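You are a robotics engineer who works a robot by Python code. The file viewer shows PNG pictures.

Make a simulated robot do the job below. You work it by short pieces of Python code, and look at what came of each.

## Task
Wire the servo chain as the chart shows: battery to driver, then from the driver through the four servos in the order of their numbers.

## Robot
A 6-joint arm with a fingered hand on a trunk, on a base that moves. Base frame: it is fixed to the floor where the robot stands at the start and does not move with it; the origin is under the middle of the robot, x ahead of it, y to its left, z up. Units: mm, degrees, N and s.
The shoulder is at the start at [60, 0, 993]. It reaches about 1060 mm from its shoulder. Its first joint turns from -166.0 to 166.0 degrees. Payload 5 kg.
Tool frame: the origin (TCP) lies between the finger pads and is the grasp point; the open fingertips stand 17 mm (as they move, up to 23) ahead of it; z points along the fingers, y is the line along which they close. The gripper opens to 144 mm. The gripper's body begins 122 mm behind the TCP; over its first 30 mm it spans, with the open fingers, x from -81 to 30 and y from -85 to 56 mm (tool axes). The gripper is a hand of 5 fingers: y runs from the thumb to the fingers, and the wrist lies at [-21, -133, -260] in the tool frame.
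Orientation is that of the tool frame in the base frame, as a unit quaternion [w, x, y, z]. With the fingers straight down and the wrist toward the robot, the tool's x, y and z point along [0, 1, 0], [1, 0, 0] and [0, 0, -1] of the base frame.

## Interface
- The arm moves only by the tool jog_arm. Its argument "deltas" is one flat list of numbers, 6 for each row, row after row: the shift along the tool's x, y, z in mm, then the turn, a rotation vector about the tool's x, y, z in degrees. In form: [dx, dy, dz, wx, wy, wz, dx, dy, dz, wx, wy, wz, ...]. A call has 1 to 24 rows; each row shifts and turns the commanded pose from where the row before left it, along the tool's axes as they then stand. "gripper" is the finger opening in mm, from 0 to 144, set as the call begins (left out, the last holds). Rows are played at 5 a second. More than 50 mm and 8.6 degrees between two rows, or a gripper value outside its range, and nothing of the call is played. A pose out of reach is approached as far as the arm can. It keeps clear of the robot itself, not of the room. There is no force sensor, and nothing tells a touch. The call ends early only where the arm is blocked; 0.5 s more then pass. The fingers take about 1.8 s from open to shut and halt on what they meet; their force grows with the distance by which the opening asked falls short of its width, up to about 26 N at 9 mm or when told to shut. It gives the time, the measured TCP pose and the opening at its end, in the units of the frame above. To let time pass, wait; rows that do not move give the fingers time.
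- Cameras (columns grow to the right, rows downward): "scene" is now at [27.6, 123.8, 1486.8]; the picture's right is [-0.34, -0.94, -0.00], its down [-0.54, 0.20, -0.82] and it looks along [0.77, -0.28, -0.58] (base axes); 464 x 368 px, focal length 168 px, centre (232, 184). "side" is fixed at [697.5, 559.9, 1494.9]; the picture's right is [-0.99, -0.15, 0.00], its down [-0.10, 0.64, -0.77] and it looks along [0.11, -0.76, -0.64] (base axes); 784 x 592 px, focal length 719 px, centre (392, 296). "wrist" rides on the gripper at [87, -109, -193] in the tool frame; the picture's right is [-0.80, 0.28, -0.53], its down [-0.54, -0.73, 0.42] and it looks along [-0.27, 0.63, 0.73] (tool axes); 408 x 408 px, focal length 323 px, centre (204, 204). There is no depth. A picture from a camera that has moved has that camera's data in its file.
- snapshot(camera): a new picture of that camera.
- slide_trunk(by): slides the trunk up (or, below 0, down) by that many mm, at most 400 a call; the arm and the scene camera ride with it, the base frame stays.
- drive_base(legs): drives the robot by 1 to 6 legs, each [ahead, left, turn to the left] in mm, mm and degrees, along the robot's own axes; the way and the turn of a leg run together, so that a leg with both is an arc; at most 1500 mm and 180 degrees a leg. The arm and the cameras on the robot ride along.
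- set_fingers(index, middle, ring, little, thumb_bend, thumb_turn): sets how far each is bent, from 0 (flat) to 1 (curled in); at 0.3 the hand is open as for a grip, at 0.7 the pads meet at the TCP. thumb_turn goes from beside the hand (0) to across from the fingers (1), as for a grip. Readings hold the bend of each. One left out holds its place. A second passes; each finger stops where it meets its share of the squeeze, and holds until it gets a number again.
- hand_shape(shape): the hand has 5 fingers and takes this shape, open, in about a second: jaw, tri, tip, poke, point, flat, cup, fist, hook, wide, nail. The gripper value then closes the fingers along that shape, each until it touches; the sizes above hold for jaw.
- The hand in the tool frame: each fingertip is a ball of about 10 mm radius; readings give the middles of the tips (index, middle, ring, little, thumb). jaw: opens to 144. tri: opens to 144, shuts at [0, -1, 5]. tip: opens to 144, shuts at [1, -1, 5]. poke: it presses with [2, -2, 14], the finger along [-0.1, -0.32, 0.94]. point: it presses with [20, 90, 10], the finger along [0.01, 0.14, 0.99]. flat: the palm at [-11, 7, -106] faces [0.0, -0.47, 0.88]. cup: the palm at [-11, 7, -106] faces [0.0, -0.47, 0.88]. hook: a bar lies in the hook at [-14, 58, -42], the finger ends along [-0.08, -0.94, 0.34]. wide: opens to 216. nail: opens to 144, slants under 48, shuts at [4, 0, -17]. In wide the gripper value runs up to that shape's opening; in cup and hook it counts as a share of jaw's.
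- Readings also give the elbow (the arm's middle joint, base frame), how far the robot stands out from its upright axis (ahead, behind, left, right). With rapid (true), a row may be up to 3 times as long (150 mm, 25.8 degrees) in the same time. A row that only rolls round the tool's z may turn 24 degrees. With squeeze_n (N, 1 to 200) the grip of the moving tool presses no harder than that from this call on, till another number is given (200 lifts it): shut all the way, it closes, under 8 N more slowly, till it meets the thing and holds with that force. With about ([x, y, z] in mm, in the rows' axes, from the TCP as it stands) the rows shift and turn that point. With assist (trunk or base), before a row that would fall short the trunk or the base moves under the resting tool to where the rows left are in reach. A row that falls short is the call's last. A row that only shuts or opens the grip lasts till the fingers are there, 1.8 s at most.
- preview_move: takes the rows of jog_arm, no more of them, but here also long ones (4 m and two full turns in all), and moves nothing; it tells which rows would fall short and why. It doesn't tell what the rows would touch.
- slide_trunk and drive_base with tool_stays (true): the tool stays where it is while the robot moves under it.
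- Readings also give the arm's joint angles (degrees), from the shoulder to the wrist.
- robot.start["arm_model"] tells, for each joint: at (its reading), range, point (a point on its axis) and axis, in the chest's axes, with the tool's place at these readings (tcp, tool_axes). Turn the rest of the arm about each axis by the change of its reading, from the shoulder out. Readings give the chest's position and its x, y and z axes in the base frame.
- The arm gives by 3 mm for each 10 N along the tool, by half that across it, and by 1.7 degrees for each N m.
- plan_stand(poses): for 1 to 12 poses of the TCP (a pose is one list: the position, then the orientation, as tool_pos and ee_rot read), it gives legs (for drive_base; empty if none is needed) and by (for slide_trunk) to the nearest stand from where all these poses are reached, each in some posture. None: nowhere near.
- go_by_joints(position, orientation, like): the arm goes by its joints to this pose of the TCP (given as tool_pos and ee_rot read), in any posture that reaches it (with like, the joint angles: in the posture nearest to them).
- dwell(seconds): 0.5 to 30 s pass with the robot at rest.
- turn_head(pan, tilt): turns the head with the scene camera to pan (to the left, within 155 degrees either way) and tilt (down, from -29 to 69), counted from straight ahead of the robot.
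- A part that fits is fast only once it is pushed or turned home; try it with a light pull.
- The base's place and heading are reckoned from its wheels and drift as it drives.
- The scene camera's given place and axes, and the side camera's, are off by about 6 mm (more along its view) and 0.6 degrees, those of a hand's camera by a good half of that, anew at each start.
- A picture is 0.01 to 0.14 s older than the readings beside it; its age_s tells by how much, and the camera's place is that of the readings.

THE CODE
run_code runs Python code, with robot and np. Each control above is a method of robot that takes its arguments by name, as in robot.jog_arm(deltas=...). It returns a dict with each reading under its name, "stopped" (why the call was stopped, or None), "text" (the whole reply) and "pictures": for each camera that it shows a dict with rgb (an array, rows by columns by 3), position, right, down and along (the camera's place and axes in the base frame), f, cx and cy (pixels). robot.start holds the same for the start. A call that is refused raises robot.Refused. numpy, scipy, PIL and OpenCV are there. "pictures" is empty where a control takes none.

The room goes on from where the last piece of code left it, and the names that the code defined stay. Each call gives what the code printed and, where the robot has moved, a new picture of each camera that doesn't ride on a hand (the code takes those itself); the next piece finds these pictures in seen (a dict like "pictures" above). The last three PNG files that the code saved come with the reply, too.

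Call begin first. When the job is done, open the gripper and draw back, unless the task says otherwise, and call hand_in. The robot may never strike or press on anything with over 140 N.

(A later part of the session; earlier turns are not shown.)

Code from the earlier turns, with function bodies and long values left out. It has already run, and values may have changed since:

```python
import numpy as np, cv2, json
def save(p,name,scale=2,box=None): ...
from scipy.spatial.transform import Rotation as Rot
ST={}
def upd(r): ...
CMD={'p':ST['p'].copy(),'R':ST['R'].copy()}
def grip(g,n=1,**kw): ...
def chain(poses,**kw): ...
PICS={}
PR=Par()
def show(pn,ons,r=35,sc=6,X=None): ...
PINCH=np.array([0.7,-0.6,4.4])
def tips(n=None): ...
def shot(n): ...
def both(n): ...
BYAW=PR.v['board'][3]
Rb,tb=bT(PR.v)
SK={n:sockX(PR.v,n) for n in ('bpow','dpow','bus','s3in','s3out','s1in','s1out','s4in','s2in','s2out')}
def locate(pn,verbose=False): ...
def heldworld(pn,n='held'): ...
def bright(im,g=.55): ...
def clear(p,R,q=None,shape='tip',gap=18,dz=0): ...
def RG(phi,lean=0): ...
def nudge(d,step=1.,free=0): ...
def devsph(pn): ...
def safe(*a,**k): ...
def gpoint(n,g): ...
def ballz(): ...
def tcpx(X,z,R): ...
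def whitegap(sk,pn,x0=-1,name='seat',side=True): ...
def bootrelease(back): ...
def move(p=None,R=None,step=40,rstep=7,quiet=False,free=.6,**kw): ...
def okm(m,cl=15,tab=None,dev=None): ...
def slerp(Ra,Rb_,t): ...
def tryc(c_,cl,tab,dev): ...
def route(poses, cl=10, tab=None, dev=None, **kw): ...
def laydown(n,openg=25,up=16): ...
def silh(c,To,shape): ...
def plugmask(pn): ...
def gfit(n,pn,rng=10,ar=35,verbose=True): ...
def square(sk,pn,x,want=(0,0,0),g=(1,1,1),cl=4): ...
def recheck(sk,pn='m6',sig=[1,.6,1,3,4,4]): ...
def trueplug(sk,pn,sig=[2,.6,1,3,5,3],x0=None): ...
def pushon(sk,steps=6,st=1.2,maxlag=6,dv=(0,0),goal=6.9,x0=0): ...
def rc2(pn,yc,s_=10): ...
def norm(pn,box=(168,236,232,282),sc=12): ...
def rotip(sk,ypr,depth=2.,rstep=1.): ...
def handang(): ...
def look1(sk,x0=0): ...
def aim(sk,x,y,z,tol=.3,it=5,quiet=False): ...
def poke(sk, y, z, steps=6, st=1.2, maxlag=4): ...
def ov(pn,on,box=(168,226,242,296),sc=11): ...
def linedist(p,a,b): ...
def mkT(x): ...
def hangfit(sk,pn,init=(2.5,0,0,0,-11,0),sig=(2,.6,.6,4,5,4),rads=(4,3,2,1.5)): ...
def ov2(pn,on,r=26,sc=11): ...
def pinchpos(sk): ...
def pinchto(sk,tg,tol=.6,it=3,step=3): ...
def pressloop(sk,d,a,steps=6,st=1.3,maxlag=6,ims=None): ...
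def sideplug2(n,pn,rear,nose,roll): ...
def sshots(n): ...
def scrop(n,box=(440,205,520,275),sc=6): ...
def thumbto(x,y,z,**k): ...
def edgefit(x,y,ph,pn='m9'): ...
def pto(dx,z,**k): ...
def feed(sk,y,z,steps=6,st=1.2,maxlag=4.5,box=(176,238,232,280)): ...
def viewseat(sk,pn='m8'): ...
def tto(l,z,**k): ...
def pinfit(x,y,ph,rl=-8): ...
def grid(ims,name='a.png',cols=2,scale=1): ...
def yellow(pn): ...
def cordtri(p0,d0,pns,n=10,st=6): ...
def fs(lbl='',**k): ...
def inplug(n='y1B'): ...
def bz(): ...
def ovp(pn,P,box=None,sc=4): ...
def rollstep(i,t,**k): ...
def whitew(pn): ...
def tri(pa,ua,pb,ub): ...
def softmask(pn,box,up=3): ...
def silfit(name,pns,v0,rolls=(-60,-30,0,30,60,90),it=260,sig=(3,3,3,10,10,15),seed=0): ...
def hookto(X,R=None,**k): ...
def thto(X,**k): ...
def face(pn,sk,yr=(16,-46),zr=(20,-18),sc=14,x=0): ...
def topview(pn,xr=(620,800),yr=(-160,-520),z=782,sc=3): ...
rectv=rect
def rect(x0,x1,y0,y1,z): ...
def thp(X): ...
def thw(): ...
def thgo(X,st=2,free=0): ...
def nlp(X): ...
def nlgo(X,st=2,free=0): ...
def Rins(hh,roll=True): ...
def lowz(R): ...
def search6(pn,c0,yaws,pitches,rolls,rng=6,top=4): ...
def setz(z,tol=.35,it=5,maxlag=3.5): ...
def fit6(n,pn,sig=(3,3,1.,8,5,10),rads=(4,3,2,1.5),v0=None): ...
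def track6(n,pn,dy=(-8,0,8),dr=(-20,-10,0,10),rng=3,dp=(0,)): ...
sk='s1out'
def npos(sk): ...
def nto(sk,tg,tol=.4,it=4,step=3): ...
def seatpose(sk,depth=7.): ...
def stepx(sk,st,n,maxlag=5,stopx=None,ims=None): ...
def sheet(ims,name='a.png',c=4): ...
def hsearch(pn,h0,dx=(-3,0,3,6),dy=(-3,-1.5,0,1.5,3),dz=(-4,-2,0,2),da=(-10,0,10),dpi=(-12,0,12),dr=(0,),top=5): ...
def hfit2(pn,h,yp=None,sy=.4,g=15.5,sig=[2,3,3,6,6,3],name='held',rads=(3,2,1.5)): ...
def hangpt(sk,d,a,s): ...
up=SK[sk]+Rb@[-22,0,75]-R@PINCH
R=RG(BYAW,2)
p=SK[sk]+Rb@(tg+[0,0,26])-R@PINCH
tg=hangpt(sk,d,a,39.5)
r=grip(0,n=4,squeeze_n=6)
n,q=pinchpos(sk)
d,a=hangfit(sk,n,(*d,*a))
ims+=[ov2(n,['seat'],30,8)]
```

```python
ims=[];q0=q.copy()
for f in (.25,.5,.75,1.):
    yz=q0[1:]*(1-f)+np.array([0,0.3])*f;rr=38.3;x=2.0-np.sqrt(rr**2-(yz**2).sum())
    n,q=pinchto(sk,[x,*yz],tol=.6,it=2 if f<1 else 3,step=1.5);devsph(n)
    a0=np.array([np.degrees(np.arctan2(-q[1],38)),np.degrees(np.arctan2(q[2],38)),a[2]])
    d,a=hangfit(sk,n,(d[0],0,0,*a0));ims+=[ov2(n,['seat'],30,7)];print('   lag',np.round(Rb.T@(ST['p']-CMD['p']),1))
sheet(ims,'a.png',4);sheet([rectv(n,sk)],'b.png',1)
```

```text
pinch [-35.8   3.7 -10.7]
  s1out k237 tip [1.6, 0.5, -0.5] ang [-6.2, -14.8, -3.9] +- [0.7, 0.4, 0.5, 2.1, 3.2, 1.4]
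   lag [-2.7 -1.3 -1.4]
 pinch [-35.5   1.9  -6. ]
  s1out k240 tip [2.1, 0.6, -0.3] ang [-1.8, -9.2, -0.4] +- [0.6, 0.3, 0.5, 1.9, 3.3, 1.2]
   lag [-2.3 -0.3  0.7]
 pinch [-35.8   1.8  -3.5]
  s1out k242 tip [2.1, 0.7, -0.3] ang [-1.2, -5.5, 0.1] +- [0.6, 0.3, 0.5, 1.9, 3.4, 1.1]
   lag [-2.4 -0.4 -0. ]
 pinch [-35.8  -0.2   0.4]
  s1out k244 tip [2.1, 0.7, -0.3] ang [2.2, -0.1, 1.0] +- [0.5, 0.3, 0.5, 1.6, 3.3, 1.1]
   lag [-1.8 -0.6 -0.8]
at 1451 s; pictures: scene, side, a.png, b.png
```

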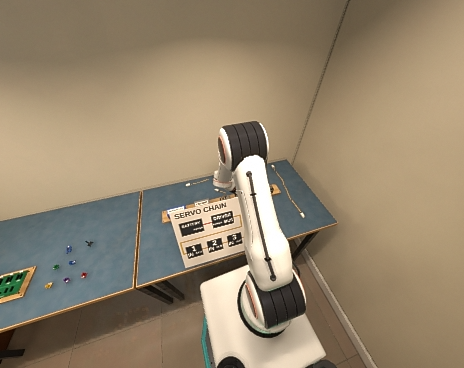

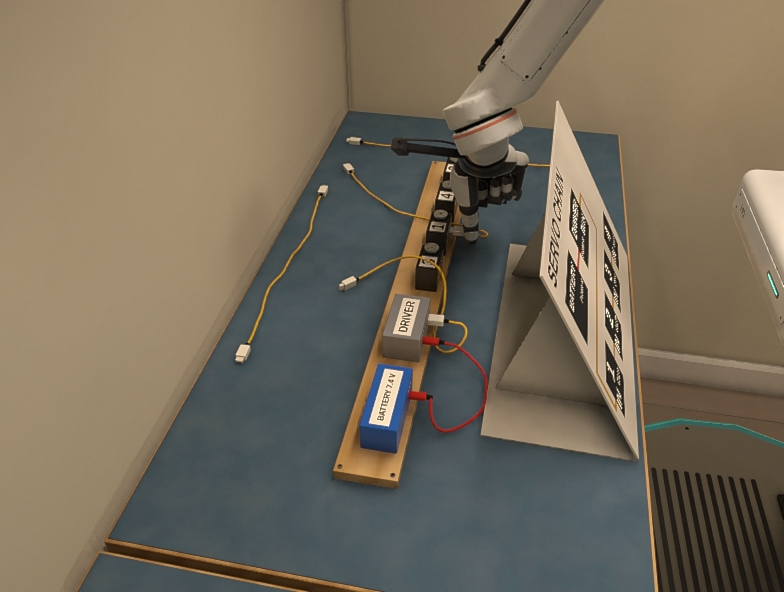

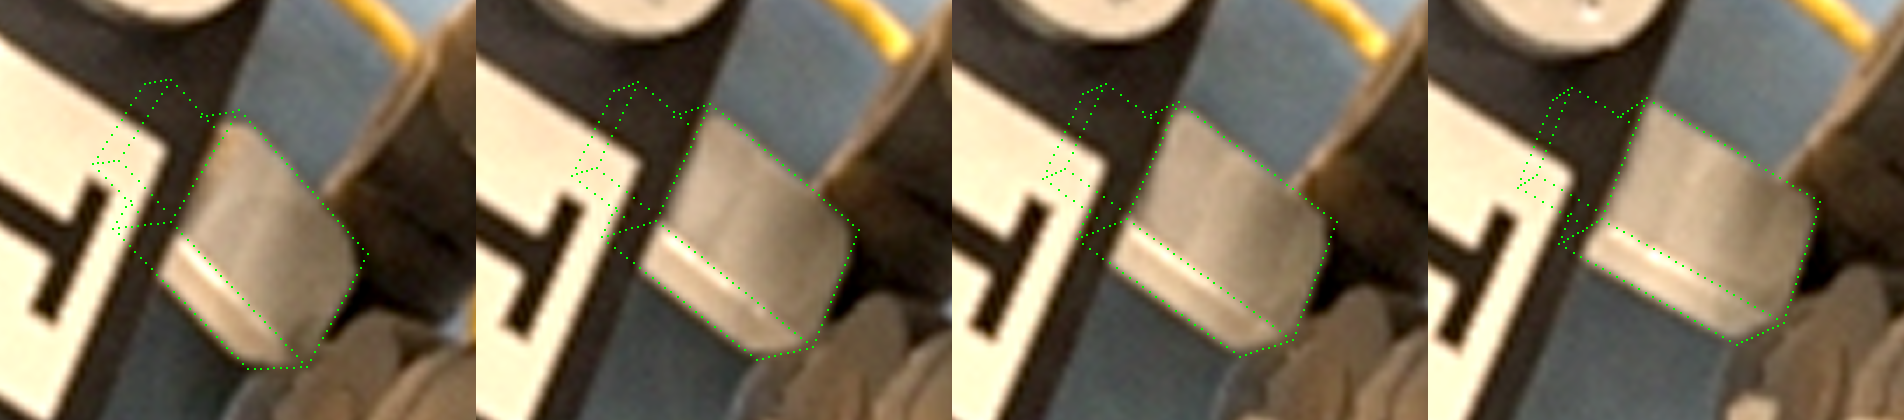

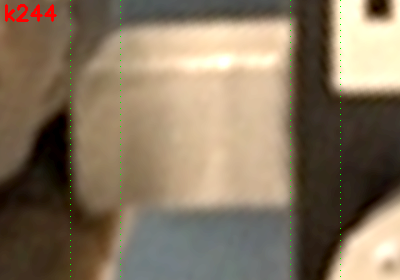

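```python
def vpush(sk,steps=6,st=1.2,maxlag=6,ims=None):
    for i in range(steps):
        nudge([st,0,0],1);n,q=pinchpos(sk);lag=Rb.T@(ST['p']-CMD['p']);print(n,'pinch',np.round(q,1),'lag',np.round(lag,1),'gap',ST['r']['finger_gap'],tips().tolist())
        if ims is not None: ims.append(rectv(n,sk))
        if -lag[0]>maxlag: break
    return n,q
ims=[];n,q=vpush(sk,5,1.2,5.5,ims);sheet(ims)
```

```text
k245 pinch [-35.6  -0.1   1. ] lag [-2.8 -0.4 -0.4] gap 0.0 [[2.2, 9.3, 7.3], [-0.8, -11.9, 5.1]]
k246 pinch [-35.3  -0.4  -0. ] lag [-3.1 -1.  -0.9] gap 0.0 [[2.2, 9.3, 7.3], [-0.8, -11.9, 5.1]]
k247 pinch [-34.5  -0.3   0.5] lag [-3.1 -1.  -0.8] gap 0.0 [[2.2, 9.3, 7.3], [-3.4, -11.7, 4.6]]
k248 pinch [-34.   -0.7  -0. ] lag [-3.9 -1.  -1.1] gap 0.0 [[2.2, 9.3, 7.3], [-3.4, -11.7, 4.6]]
k249 pinch [-33.9  -0.7   0.1] lag [-6.1 -1.1 -1.3] gap 0.0 [[2.2, 9.3, 7.3], [-3.4, -11.7, 4.6]]
at 1454 s; pictures: scene, side, a.png
```

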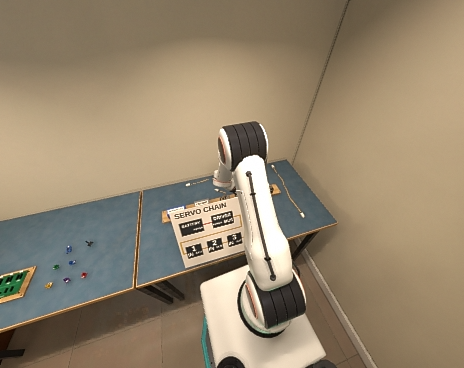

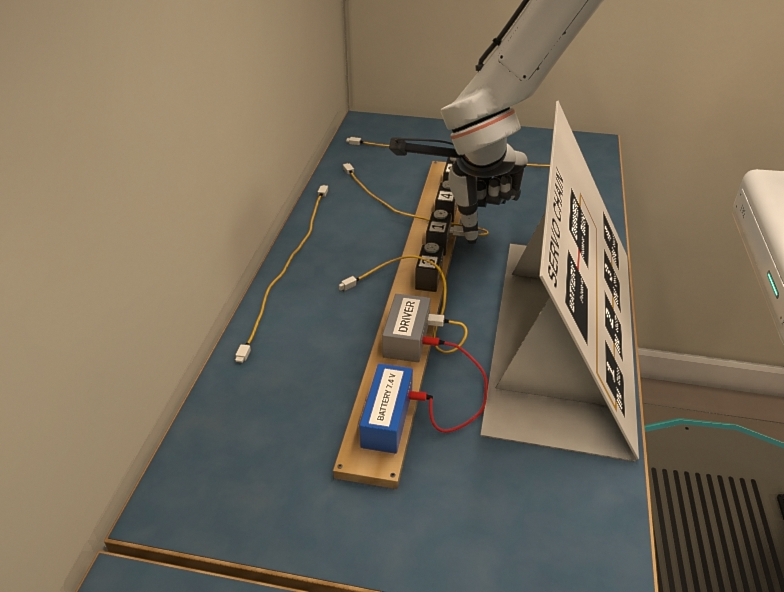

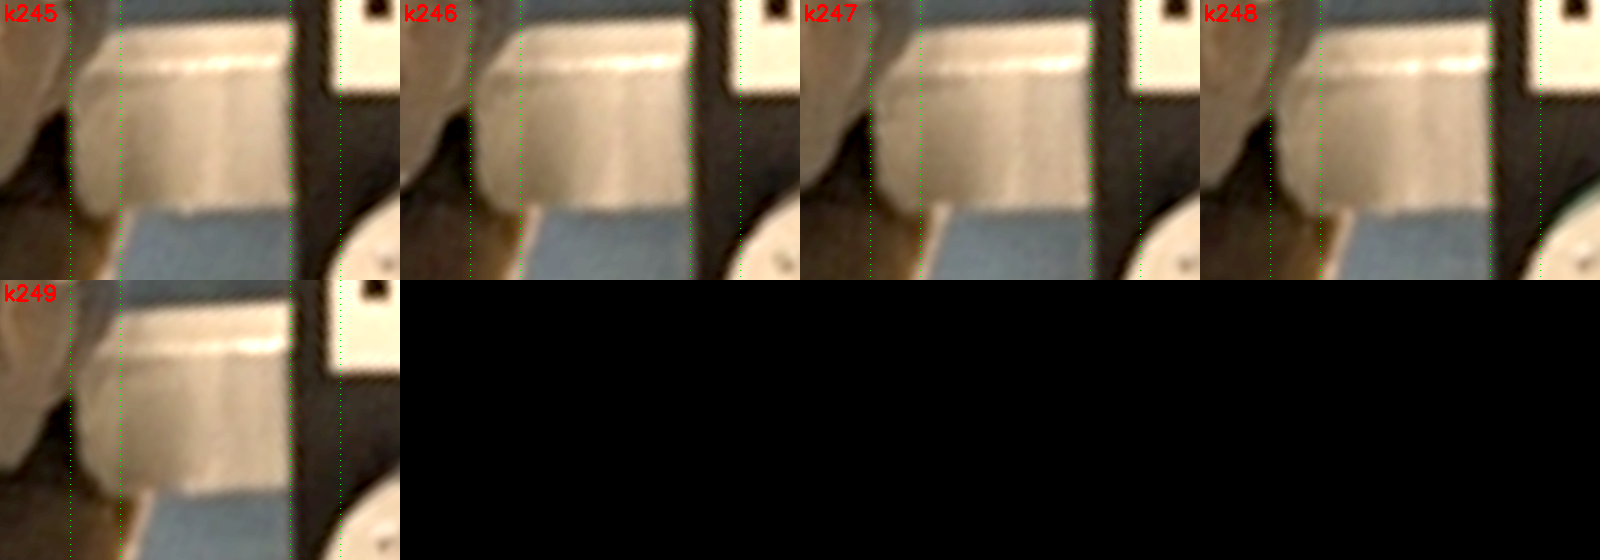

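```python
ims=[rectv('k196',sk)]
def wig(sk,L,ims):
    for dd in L:
        nudge(dd,1);n,q=pinchpos(sk);lag=Rb.T@(ST['p']-CMD['p']);print(n,dd,'pinch',np.round(q,1),'lag',np.round(lag,1),tips().tolist());ims.append(rectv(n,sk))
        if q[0]>-31.8: break
    return n,q
n,q=wig(sk,[[0,1.5,0],[0,1.5,0],[0,0,-1.5],[0,0,-1.5],[0,-2,0],[0,0,2],[0,0,2]],ims);sheet(ims)
```

```text
k250 [0, 1.5, 0] pinch [-33.6   0.2  -0.5] lag [-5.5 -3.4 -1.1] [[2.2, 9.3, 7.3], [-2.0, -10.7, 4.4]]
k251 [0, 1.5, 0] pinch [-33.7   1.5   0. ] lag [-6.3 -1.4 -1.2] [[2.2, 9.3, 7.3], [-2.0, -10.7, 4.4]]
k252 [0, 0, -1.5] pinch [-33.9   2.   -0.9] lag [-5.6 -2.  -0.5] [[2.2, 9.3, 7.3], [-2.0, -10.7, 4.4]]
k253 [0, 0, -1.5] pinch [-32.7   1.9  -1.9] lag [-4.7 -2.3 -0.2] [[2.2, 9.3, 7.3], [-2.4, -11.3, 3.9]]
k254 [0, -2, 0] pinch [-32.3   1.   -2.6] lag [-4.4 -1.7 -1.1] [[2.2, 9.3, 7.3], [-3.2, -10.5, 4.4]]
k255 [0, 0, 2] pinch [-32.2   0.5  -0.9] lag [-3.7 -0.7 -0.8] [[2.2, 9.3, 7.3], [-3.2, -10.5, 4.4]]
k256 [0, 0, 2] pinch [-32.2   0.2   1.8] lag [-3.1 -1.5  0.8] [[2.2, 9.3, 7.3], [-3.2, -10.5, 4.4]]
at 1460 s; pictures: scene, side, a.png
```

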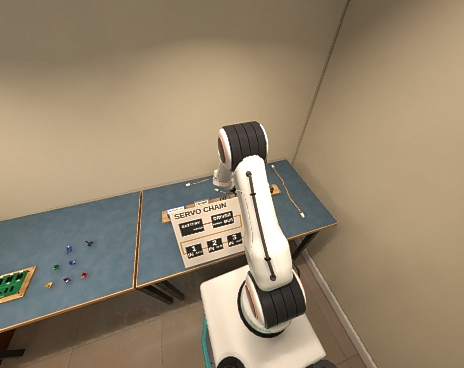

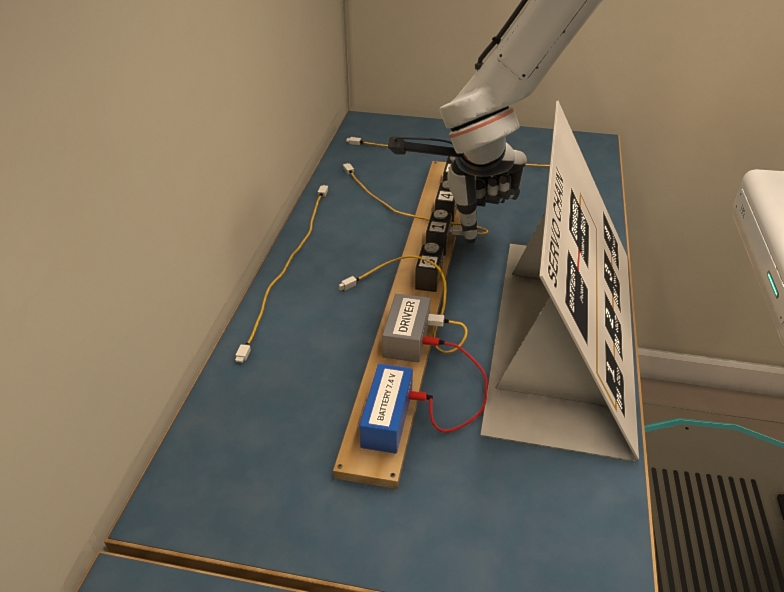

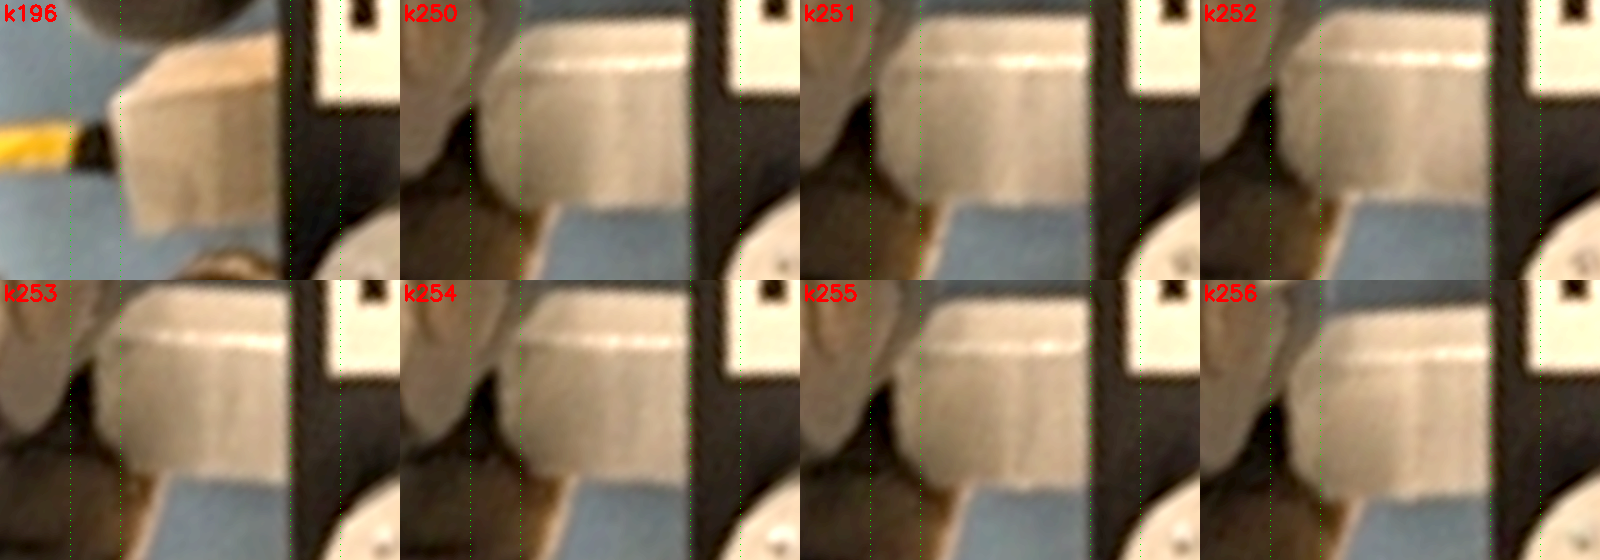

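```python
ims=[];n,q=wig(sk,[[1.2,.5,-1.5]],ims);n,q=vpush(sk,4,1.2,6.5,ims);sheet(ims)
```

```text
k257 [1.2, 0.5, -1.5] pinch [-31.9   0.3   0.4] lag [-5.5 -2.  -0.8] [[2.2, 9.3, 7.3], [-3.2, -10.5, 4.4]]
k258 pinch [-29.5   0.8   1. ] lag [-4.2 -1.1 -0.1] gap 0.0 [[2.2, 9.3, 7.3], [-3.2, -10.5, 4.4]]
k259 pinch [-29.    0.5   0.6] lag [-5.2 -1.2 -0.5] gap 0.0 [[2.2, 9.3, 7.3], [-3.2, -10.5, 4.4]]
k260 pinch [-28.7   0.6   0. ] lag [-4.5 -1.5  0.3] gap 0.0 [[2.2, 9.3, 7.3], [-3.2, -10.5, 4.4]]
k261 pinch [-28.4   0.3   0.3] lag [-5.3 -1.8  0.2] gap 0.0 [[2.2, 9.3, 7.3], [-3.2, -10.5, 4.4]]
at 1462 s; pictures: scene, side, a.png
```

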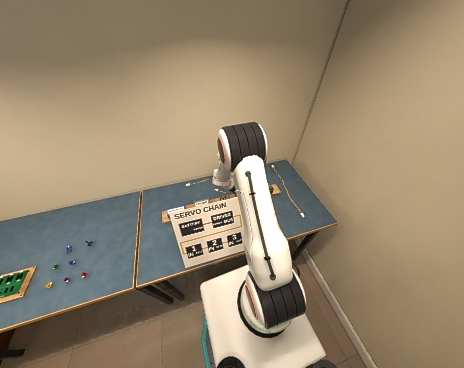

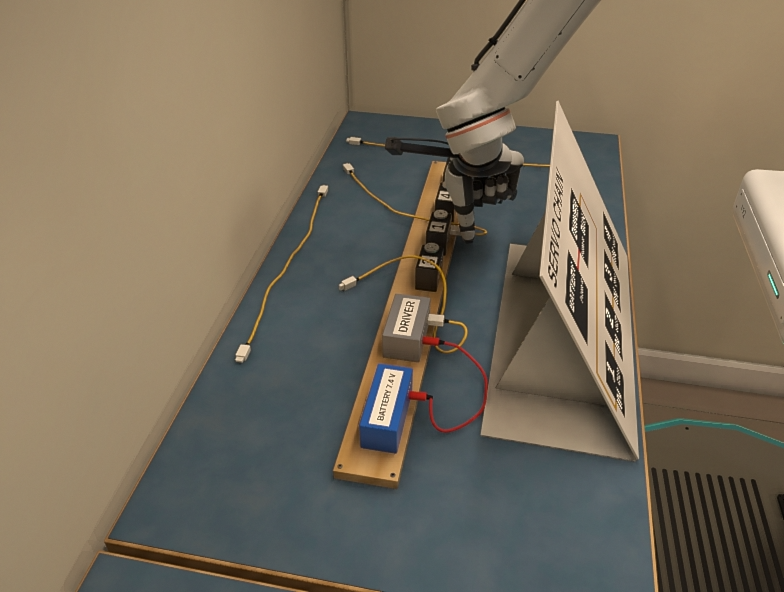

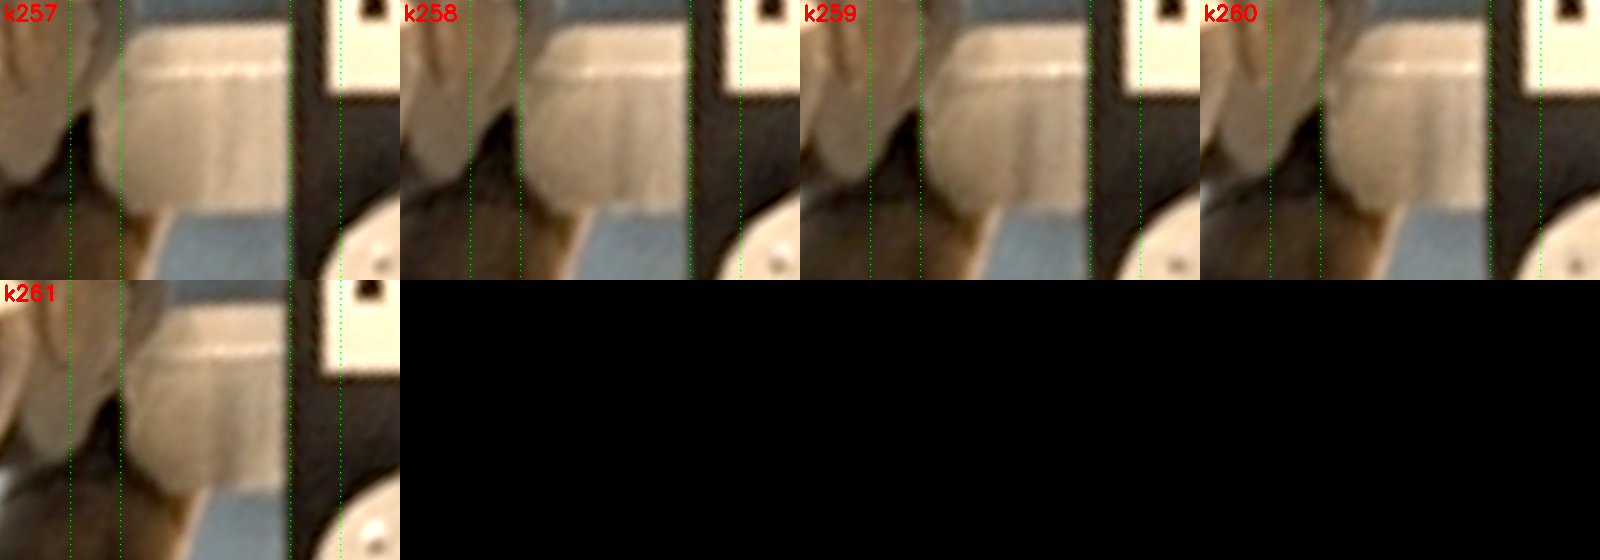

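```python
nudge([-5,0,0],1.5);grip(15,n=2);nudge([-3,0,24],5,free=.5);nudge([-10,0,10],6,free=.6)
both('m8');locate('m8');d,ims=whitegap(sk,'m8',-.5)
sheet([rectv('m8',sk)],'a.png',1)
save(PICS['Sm8'],'b.png',4,(280,200,520,400))
```

```text
s1out shoulder [0.27, 0.13, -0.01] yaw,pitch,roll [0.5, -0.4, -1.9]
at 1467 s; pictures: scene, side, a.png, b.png
```

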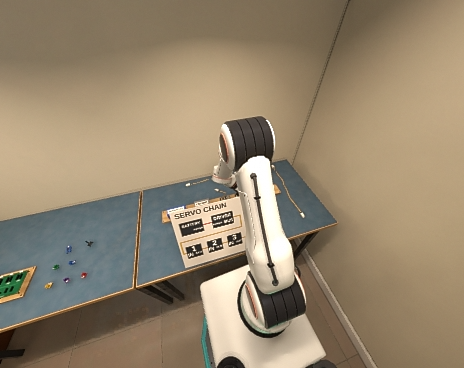

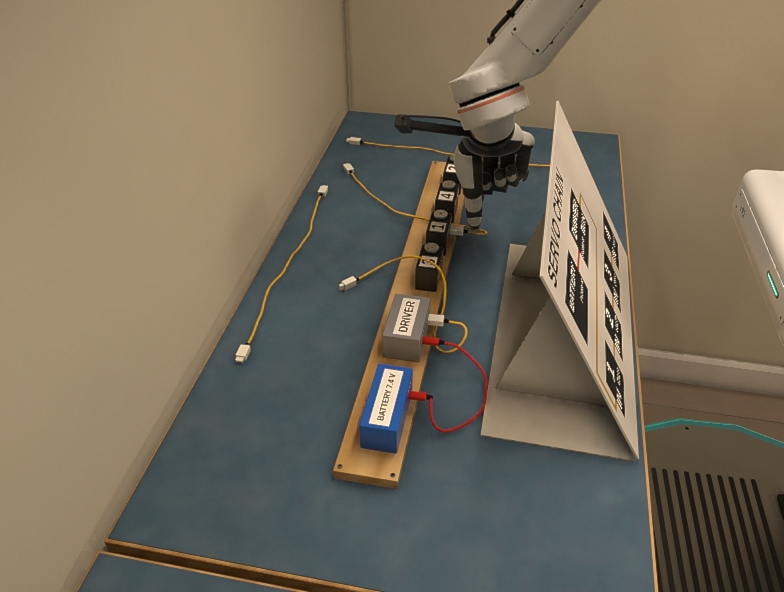

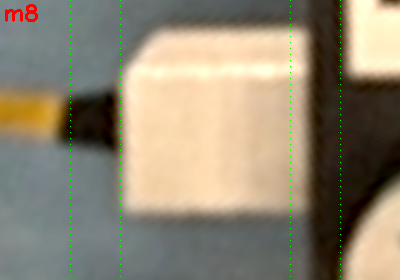

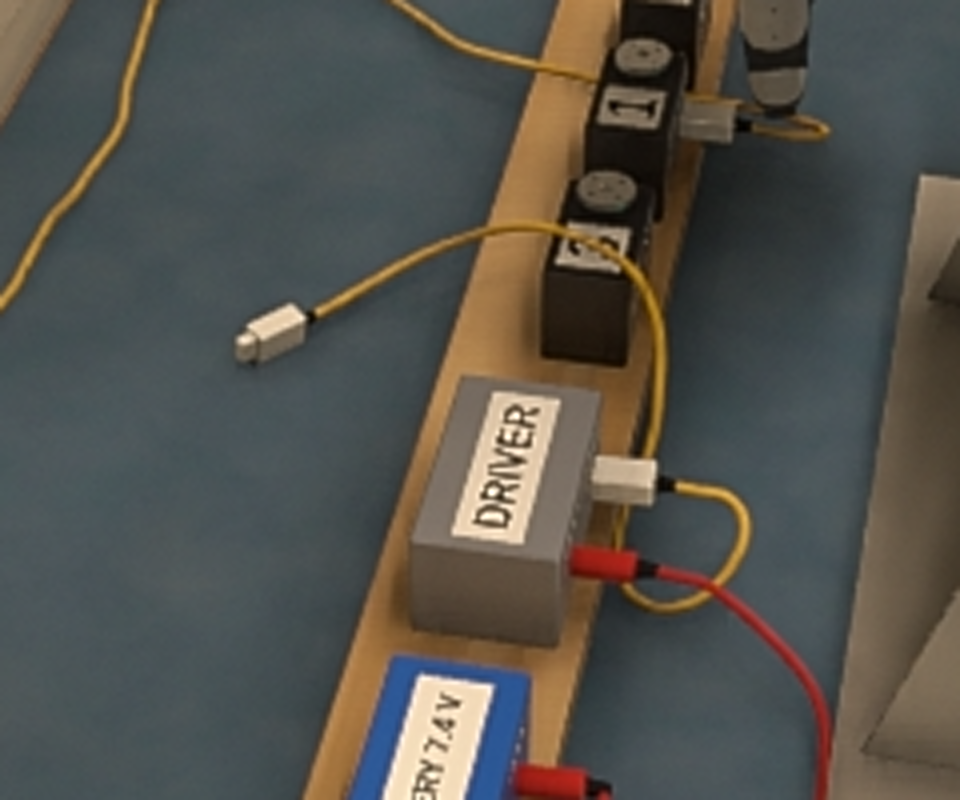

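```python
R=RG(BYAW,4)
safe([(ST['p']+[25,0,60],R)],cl=6,step=15,rstep=3)
upd(robot.hand_shape(shape='nail'));grip(22,n=3,squeeze_n=6)
v=PR.v['t6'];R=RG(v[3]);c=gpoint('t6',12)
safe([(tcpx((850,-340),915,RG(20)),RG(20)),(tcpx(c,840,R),R),(tcpx(gpoint('t6',18),818,R),R)],cl=6,step=20,rstep=5)
both('e2');v=track6('t6','e2',dy=(-6,0,6),dr=(0,),rng=3);print(np.round(v,1))
save(bright(show('e2',['t6'],40,7),.9),'a.png',1)
```

```text
at [ 728.9 -427.2  917.7] err [-1.   0.8  0. ] [0.2 0.1 0.1] gap 14.9 J [2.5, 30.5, 0.0, 107.8, -64.1, 65.8, 102.6]
at [ 887.5 -310.6  801.1] err [ 0.9 -0.8  0.5] [-0.1 -0.1  0.1] gap 21.6 J [-4.1, 49.2, 0.0, 96.2, -83.1, 32.3, 106.8]
[ 900.4 -292.4  787.4   44.2    3.9   85.7]
at 1478 s; pictures: scene, side, a.png
```

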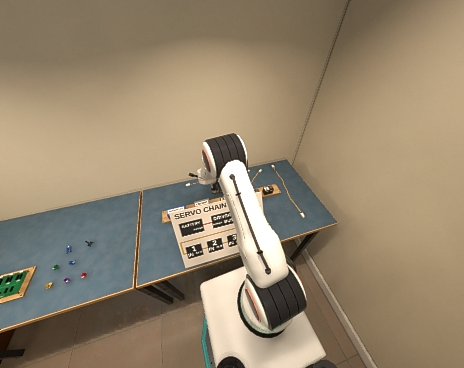

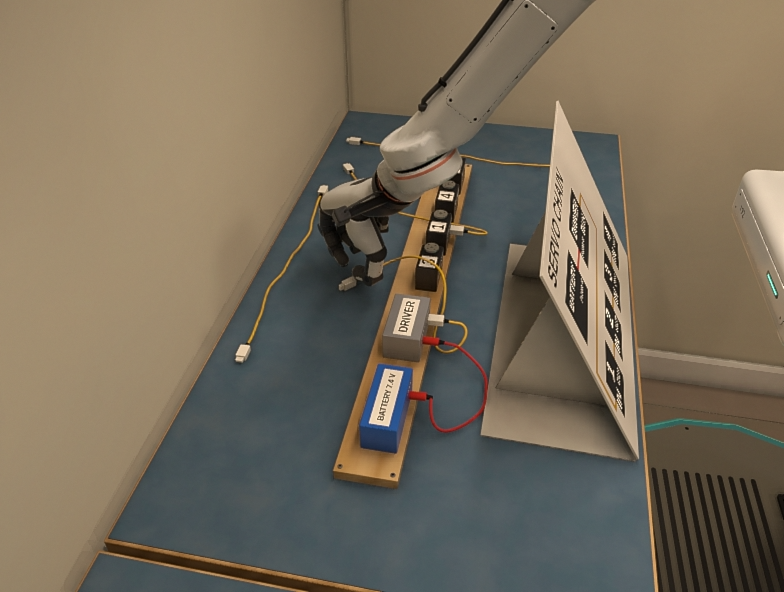

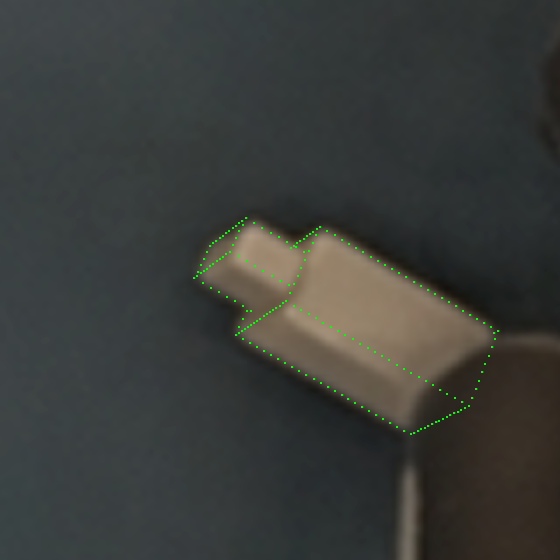

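```python
v=PR.v['t6'];R=RG(v[3]);c=gpoint('t6',12)
move(tcpx(c,806,R),R,step=5,quiet=True,free=.5);move(tcpx(c,793,R),R,step=2.5,quiet=True,free=0);print(ballz())
r=grip(0,n=1,squeeze_n=7);r=grip(0,n=4);print(r['finger_gap'],tips().tolist())
shot('g0');move(CMD['p']+[0,0,14],step=3,quiet=True,free=0);shot('g1');print(ST['r']['finger_gap'])
R2=RG(25)
print(chain([(tcpx((893,-290),845,R),R),(tcpx((893,-235),850,R2),R2)]))
move(tcpx((893,-290),845,R),R,step=5,quiet=True,free=0)
move(tcpx((893,-235),850,R2),R2,step=5,rstep=2,quiet=True,free=.3);both('g2');print(ST['r']['finger_gap'])
sheet([ov(n,[],(150,210,270,320),5) for n in ('g0','g1','g2')],'a.png',3);save(PICS['Sg2'],'b.png',4,(280,200,520,400))
```

```text
793.7897073549905
5.2 [[5.6, 11.7, -15.6], [3.2, -15.9, -17.9]]
5.2
[({'chart': 78, 'dev': 37, 'table': 36, 'wall': 99, 'rwall': 517, 'jump': 3, 'err': np.float64(0.0), 'j6': 34}, array([ -6. ,  46.8,   0. ,  95.5, -76.9,  35.4, 100.8])), ({'chart': 92, 'dev': 47, 'table': 56, 'wall': 103, 'rwall': 538, 'jump': 5, 'err': np.float64(0.0), 'j6': 41}, array([-13.8,  51.6,   0. ,  84.9, -67. ,  56.7, 100.9]))]
4.3
at 1489 s; pictures: scene, side, a.png, b.png
```

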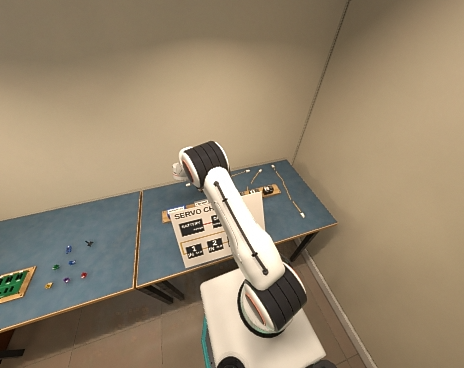

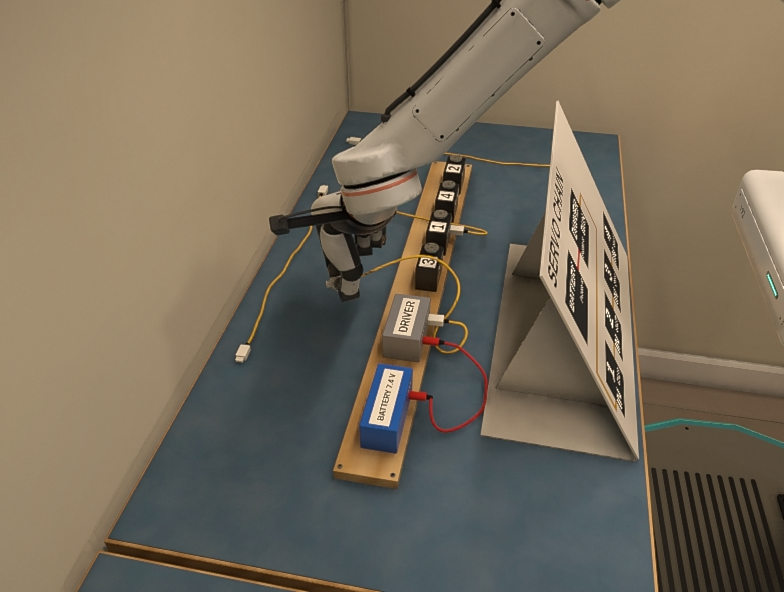

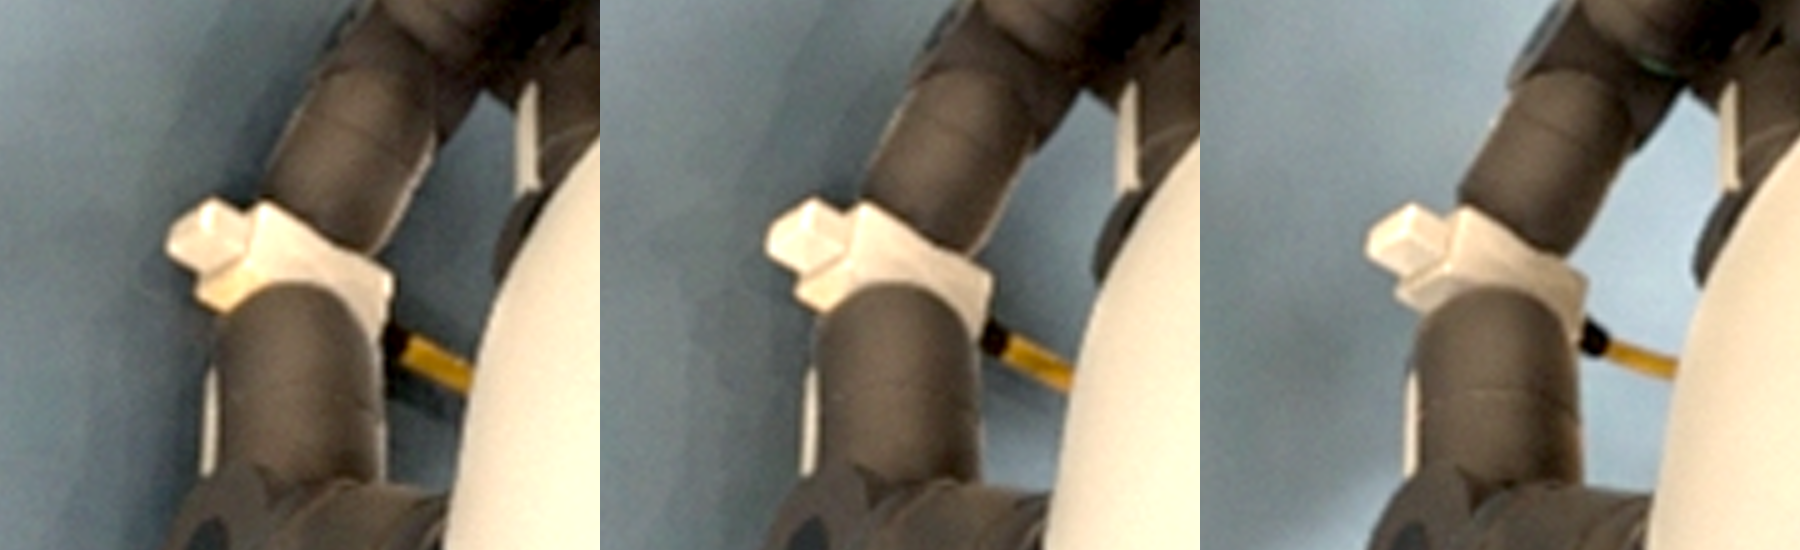

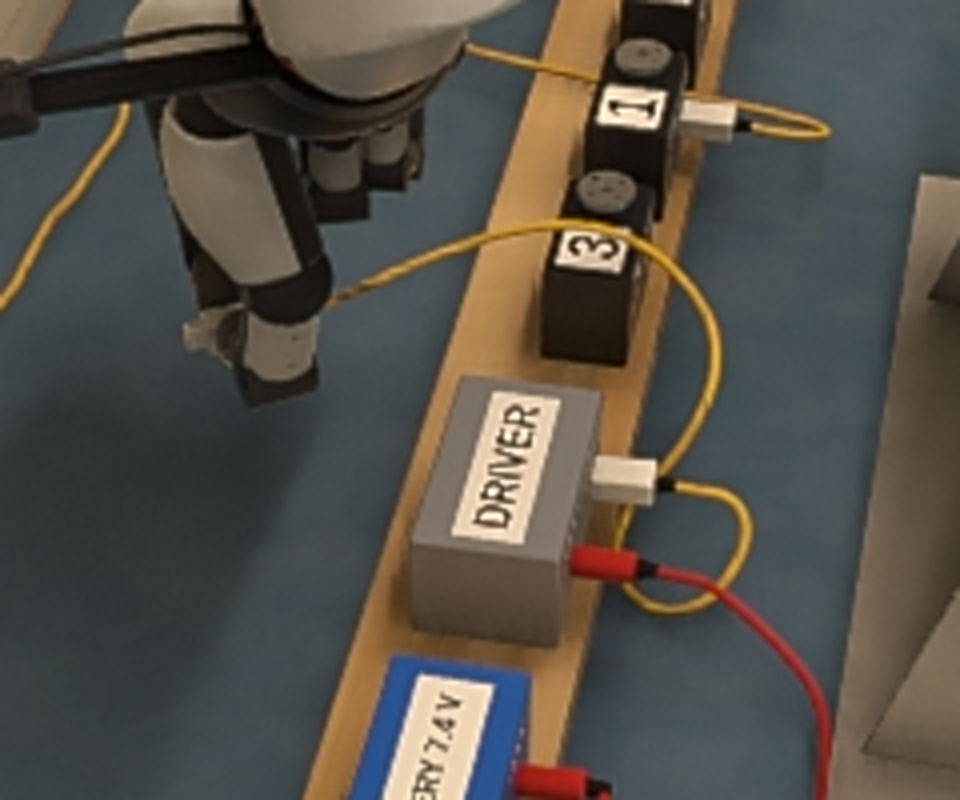

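```python
L=hsearch('g2',[15.5,0,10,0,0,0],dx=(-2,0,2),dy=(-2,0,2),dz=(-2,0,2),da=(-8,0,8),dpi=(-10,0,10),dr=(50,65,80,95))
for s,h in L[:3]: print(s,h)
im=hfit2('g2',L[0][1],None,sig=[2,2,2,6,6,8])
R2=RG(25)
print(chain([(tcpx((925,-190),845,R2),R2)]))
move(tcpx((925,-190),845,R2),R2,step=5,rstep=2,quiet=True,free=.3);both('g3');print(ST['r']['finger_gap'])
sheet([im,ov('g3',[],(160,226,242,296),9)],'a.png',2);save(PICS['Sg3'],'b.png',4,(280,200,520,400))
```

```text
362.0 [ 15.5   2.   12.    8.  -10.   95. ]
360.0 [15.5  0.  10.   0.   0.  95. ]
360.0 [ 15.5   0.   10.    8.  -10.   95. ]
  held@ g2 [15.5, 1.9, 12.3, 7.6, -6.8, 92.0] +- [0.5, 0.7, 1.2, 0.9, 1.0, 1.3] gap 4.3
[({'chart': 108, 'dev': 59, 'table': 55, 'wall': 81, 'rwall': 604, 'jump': 4, 'err': np.float64(0.0), 'j6': 59}, array([-17. ,  58.1,   0. ,  73.2, -64.6,  62.8,  95.8]))]
4.3
at 1491 s; pictures: scene, side, a.png, b.png
```

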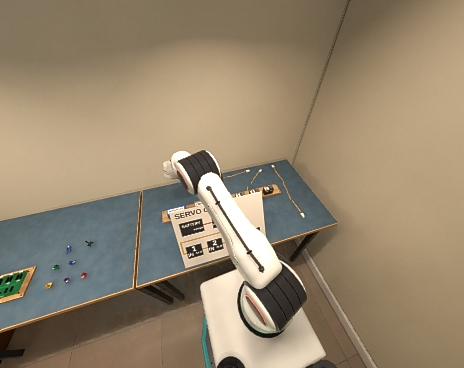

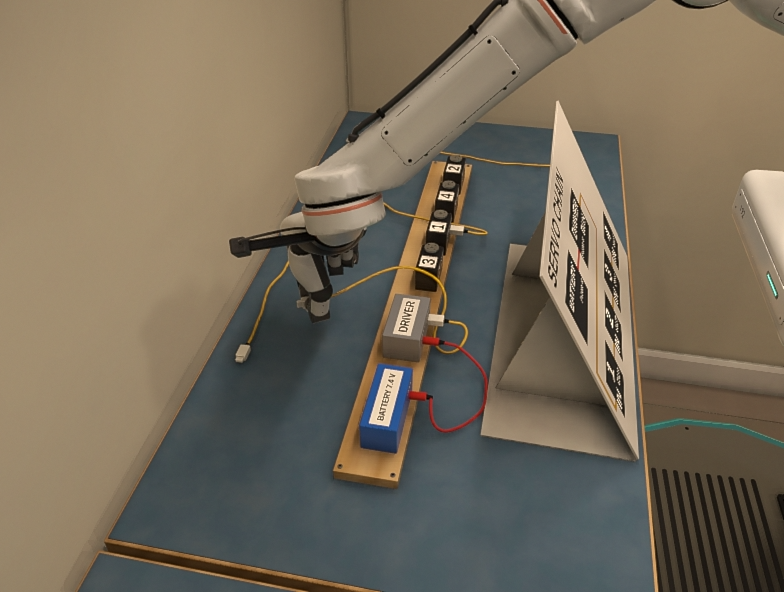

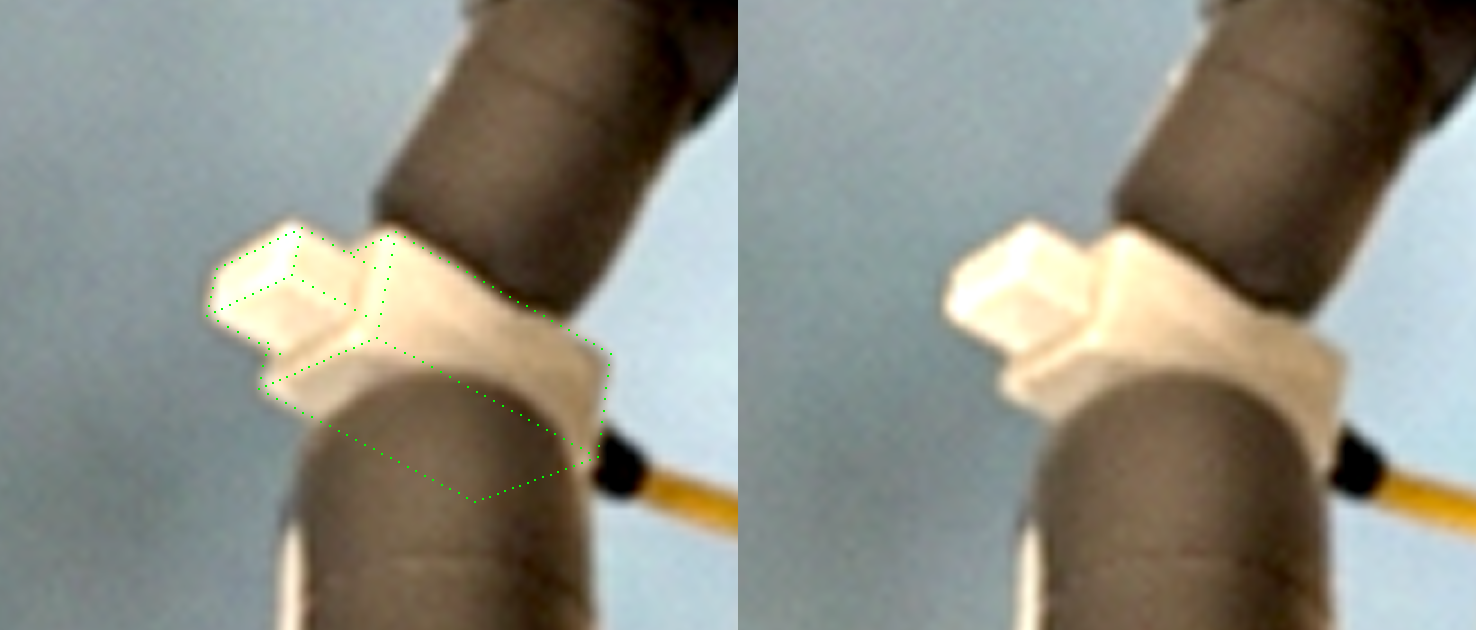

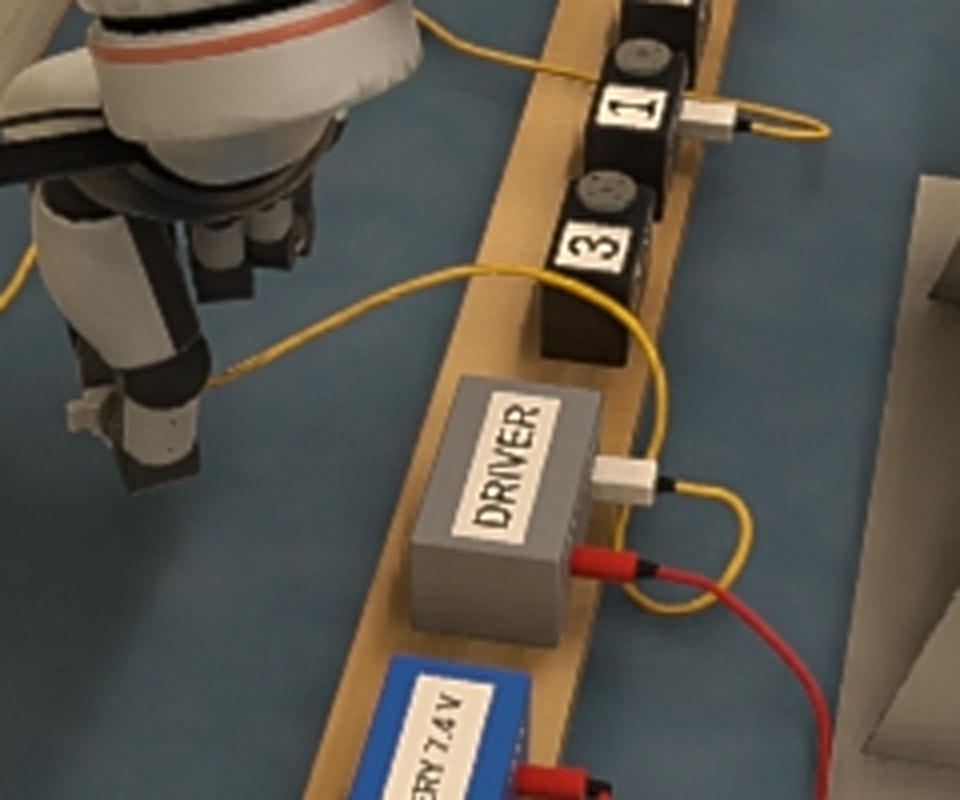

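```python
R2=RG(28)
move(tcpx((925,-200),803,R2),R2,step=5,rstep=2,quiet=True,free=.4);setz(794.2,maxlag=2)
shot('g4');Rw,tw=heldworld('g4');print(tw,np.round(Rot.from_matrix(Rw).as_euler('ZYX',degrees=True),1))
grip(14,n=3);shot('g5');grip(32,n=3);shot('g6')
move(CMD['p']+[0,0,22],step=4,quiet=True);both('g7')
sheet([ov(n,[],(150,200,270,320),4) for n in ('g4','g5','g6','g7')],'a.png',4);save(PICS['Sg7'],'b.png',4,(280,200,520,400))
L=search6('g7',(925,-200),range(15,60,10),(0,),range(0,180,15),6)
v=fit6('t6','g7',v0=L[0][1:],rads=(3,2,1.5));print(np.round(L[0],1),np.round(v,1));save(bright(show('g7',['t6'],40,7),.9),'c.png',1)
```

```text
ballz 793.7 cmd-meas [-0.5  0.2  1.1]
[ 935.4 -193.3  789.1] [35.3 -6.7 92.3]
[ 356.   928.3 -188.   787.1   55.     0.    90. ] [ 927.2 -188.2  787.1   60.     2.8   95.1]
at 1501 s; pictures: scene, side, a.png, b.png, c.png
```

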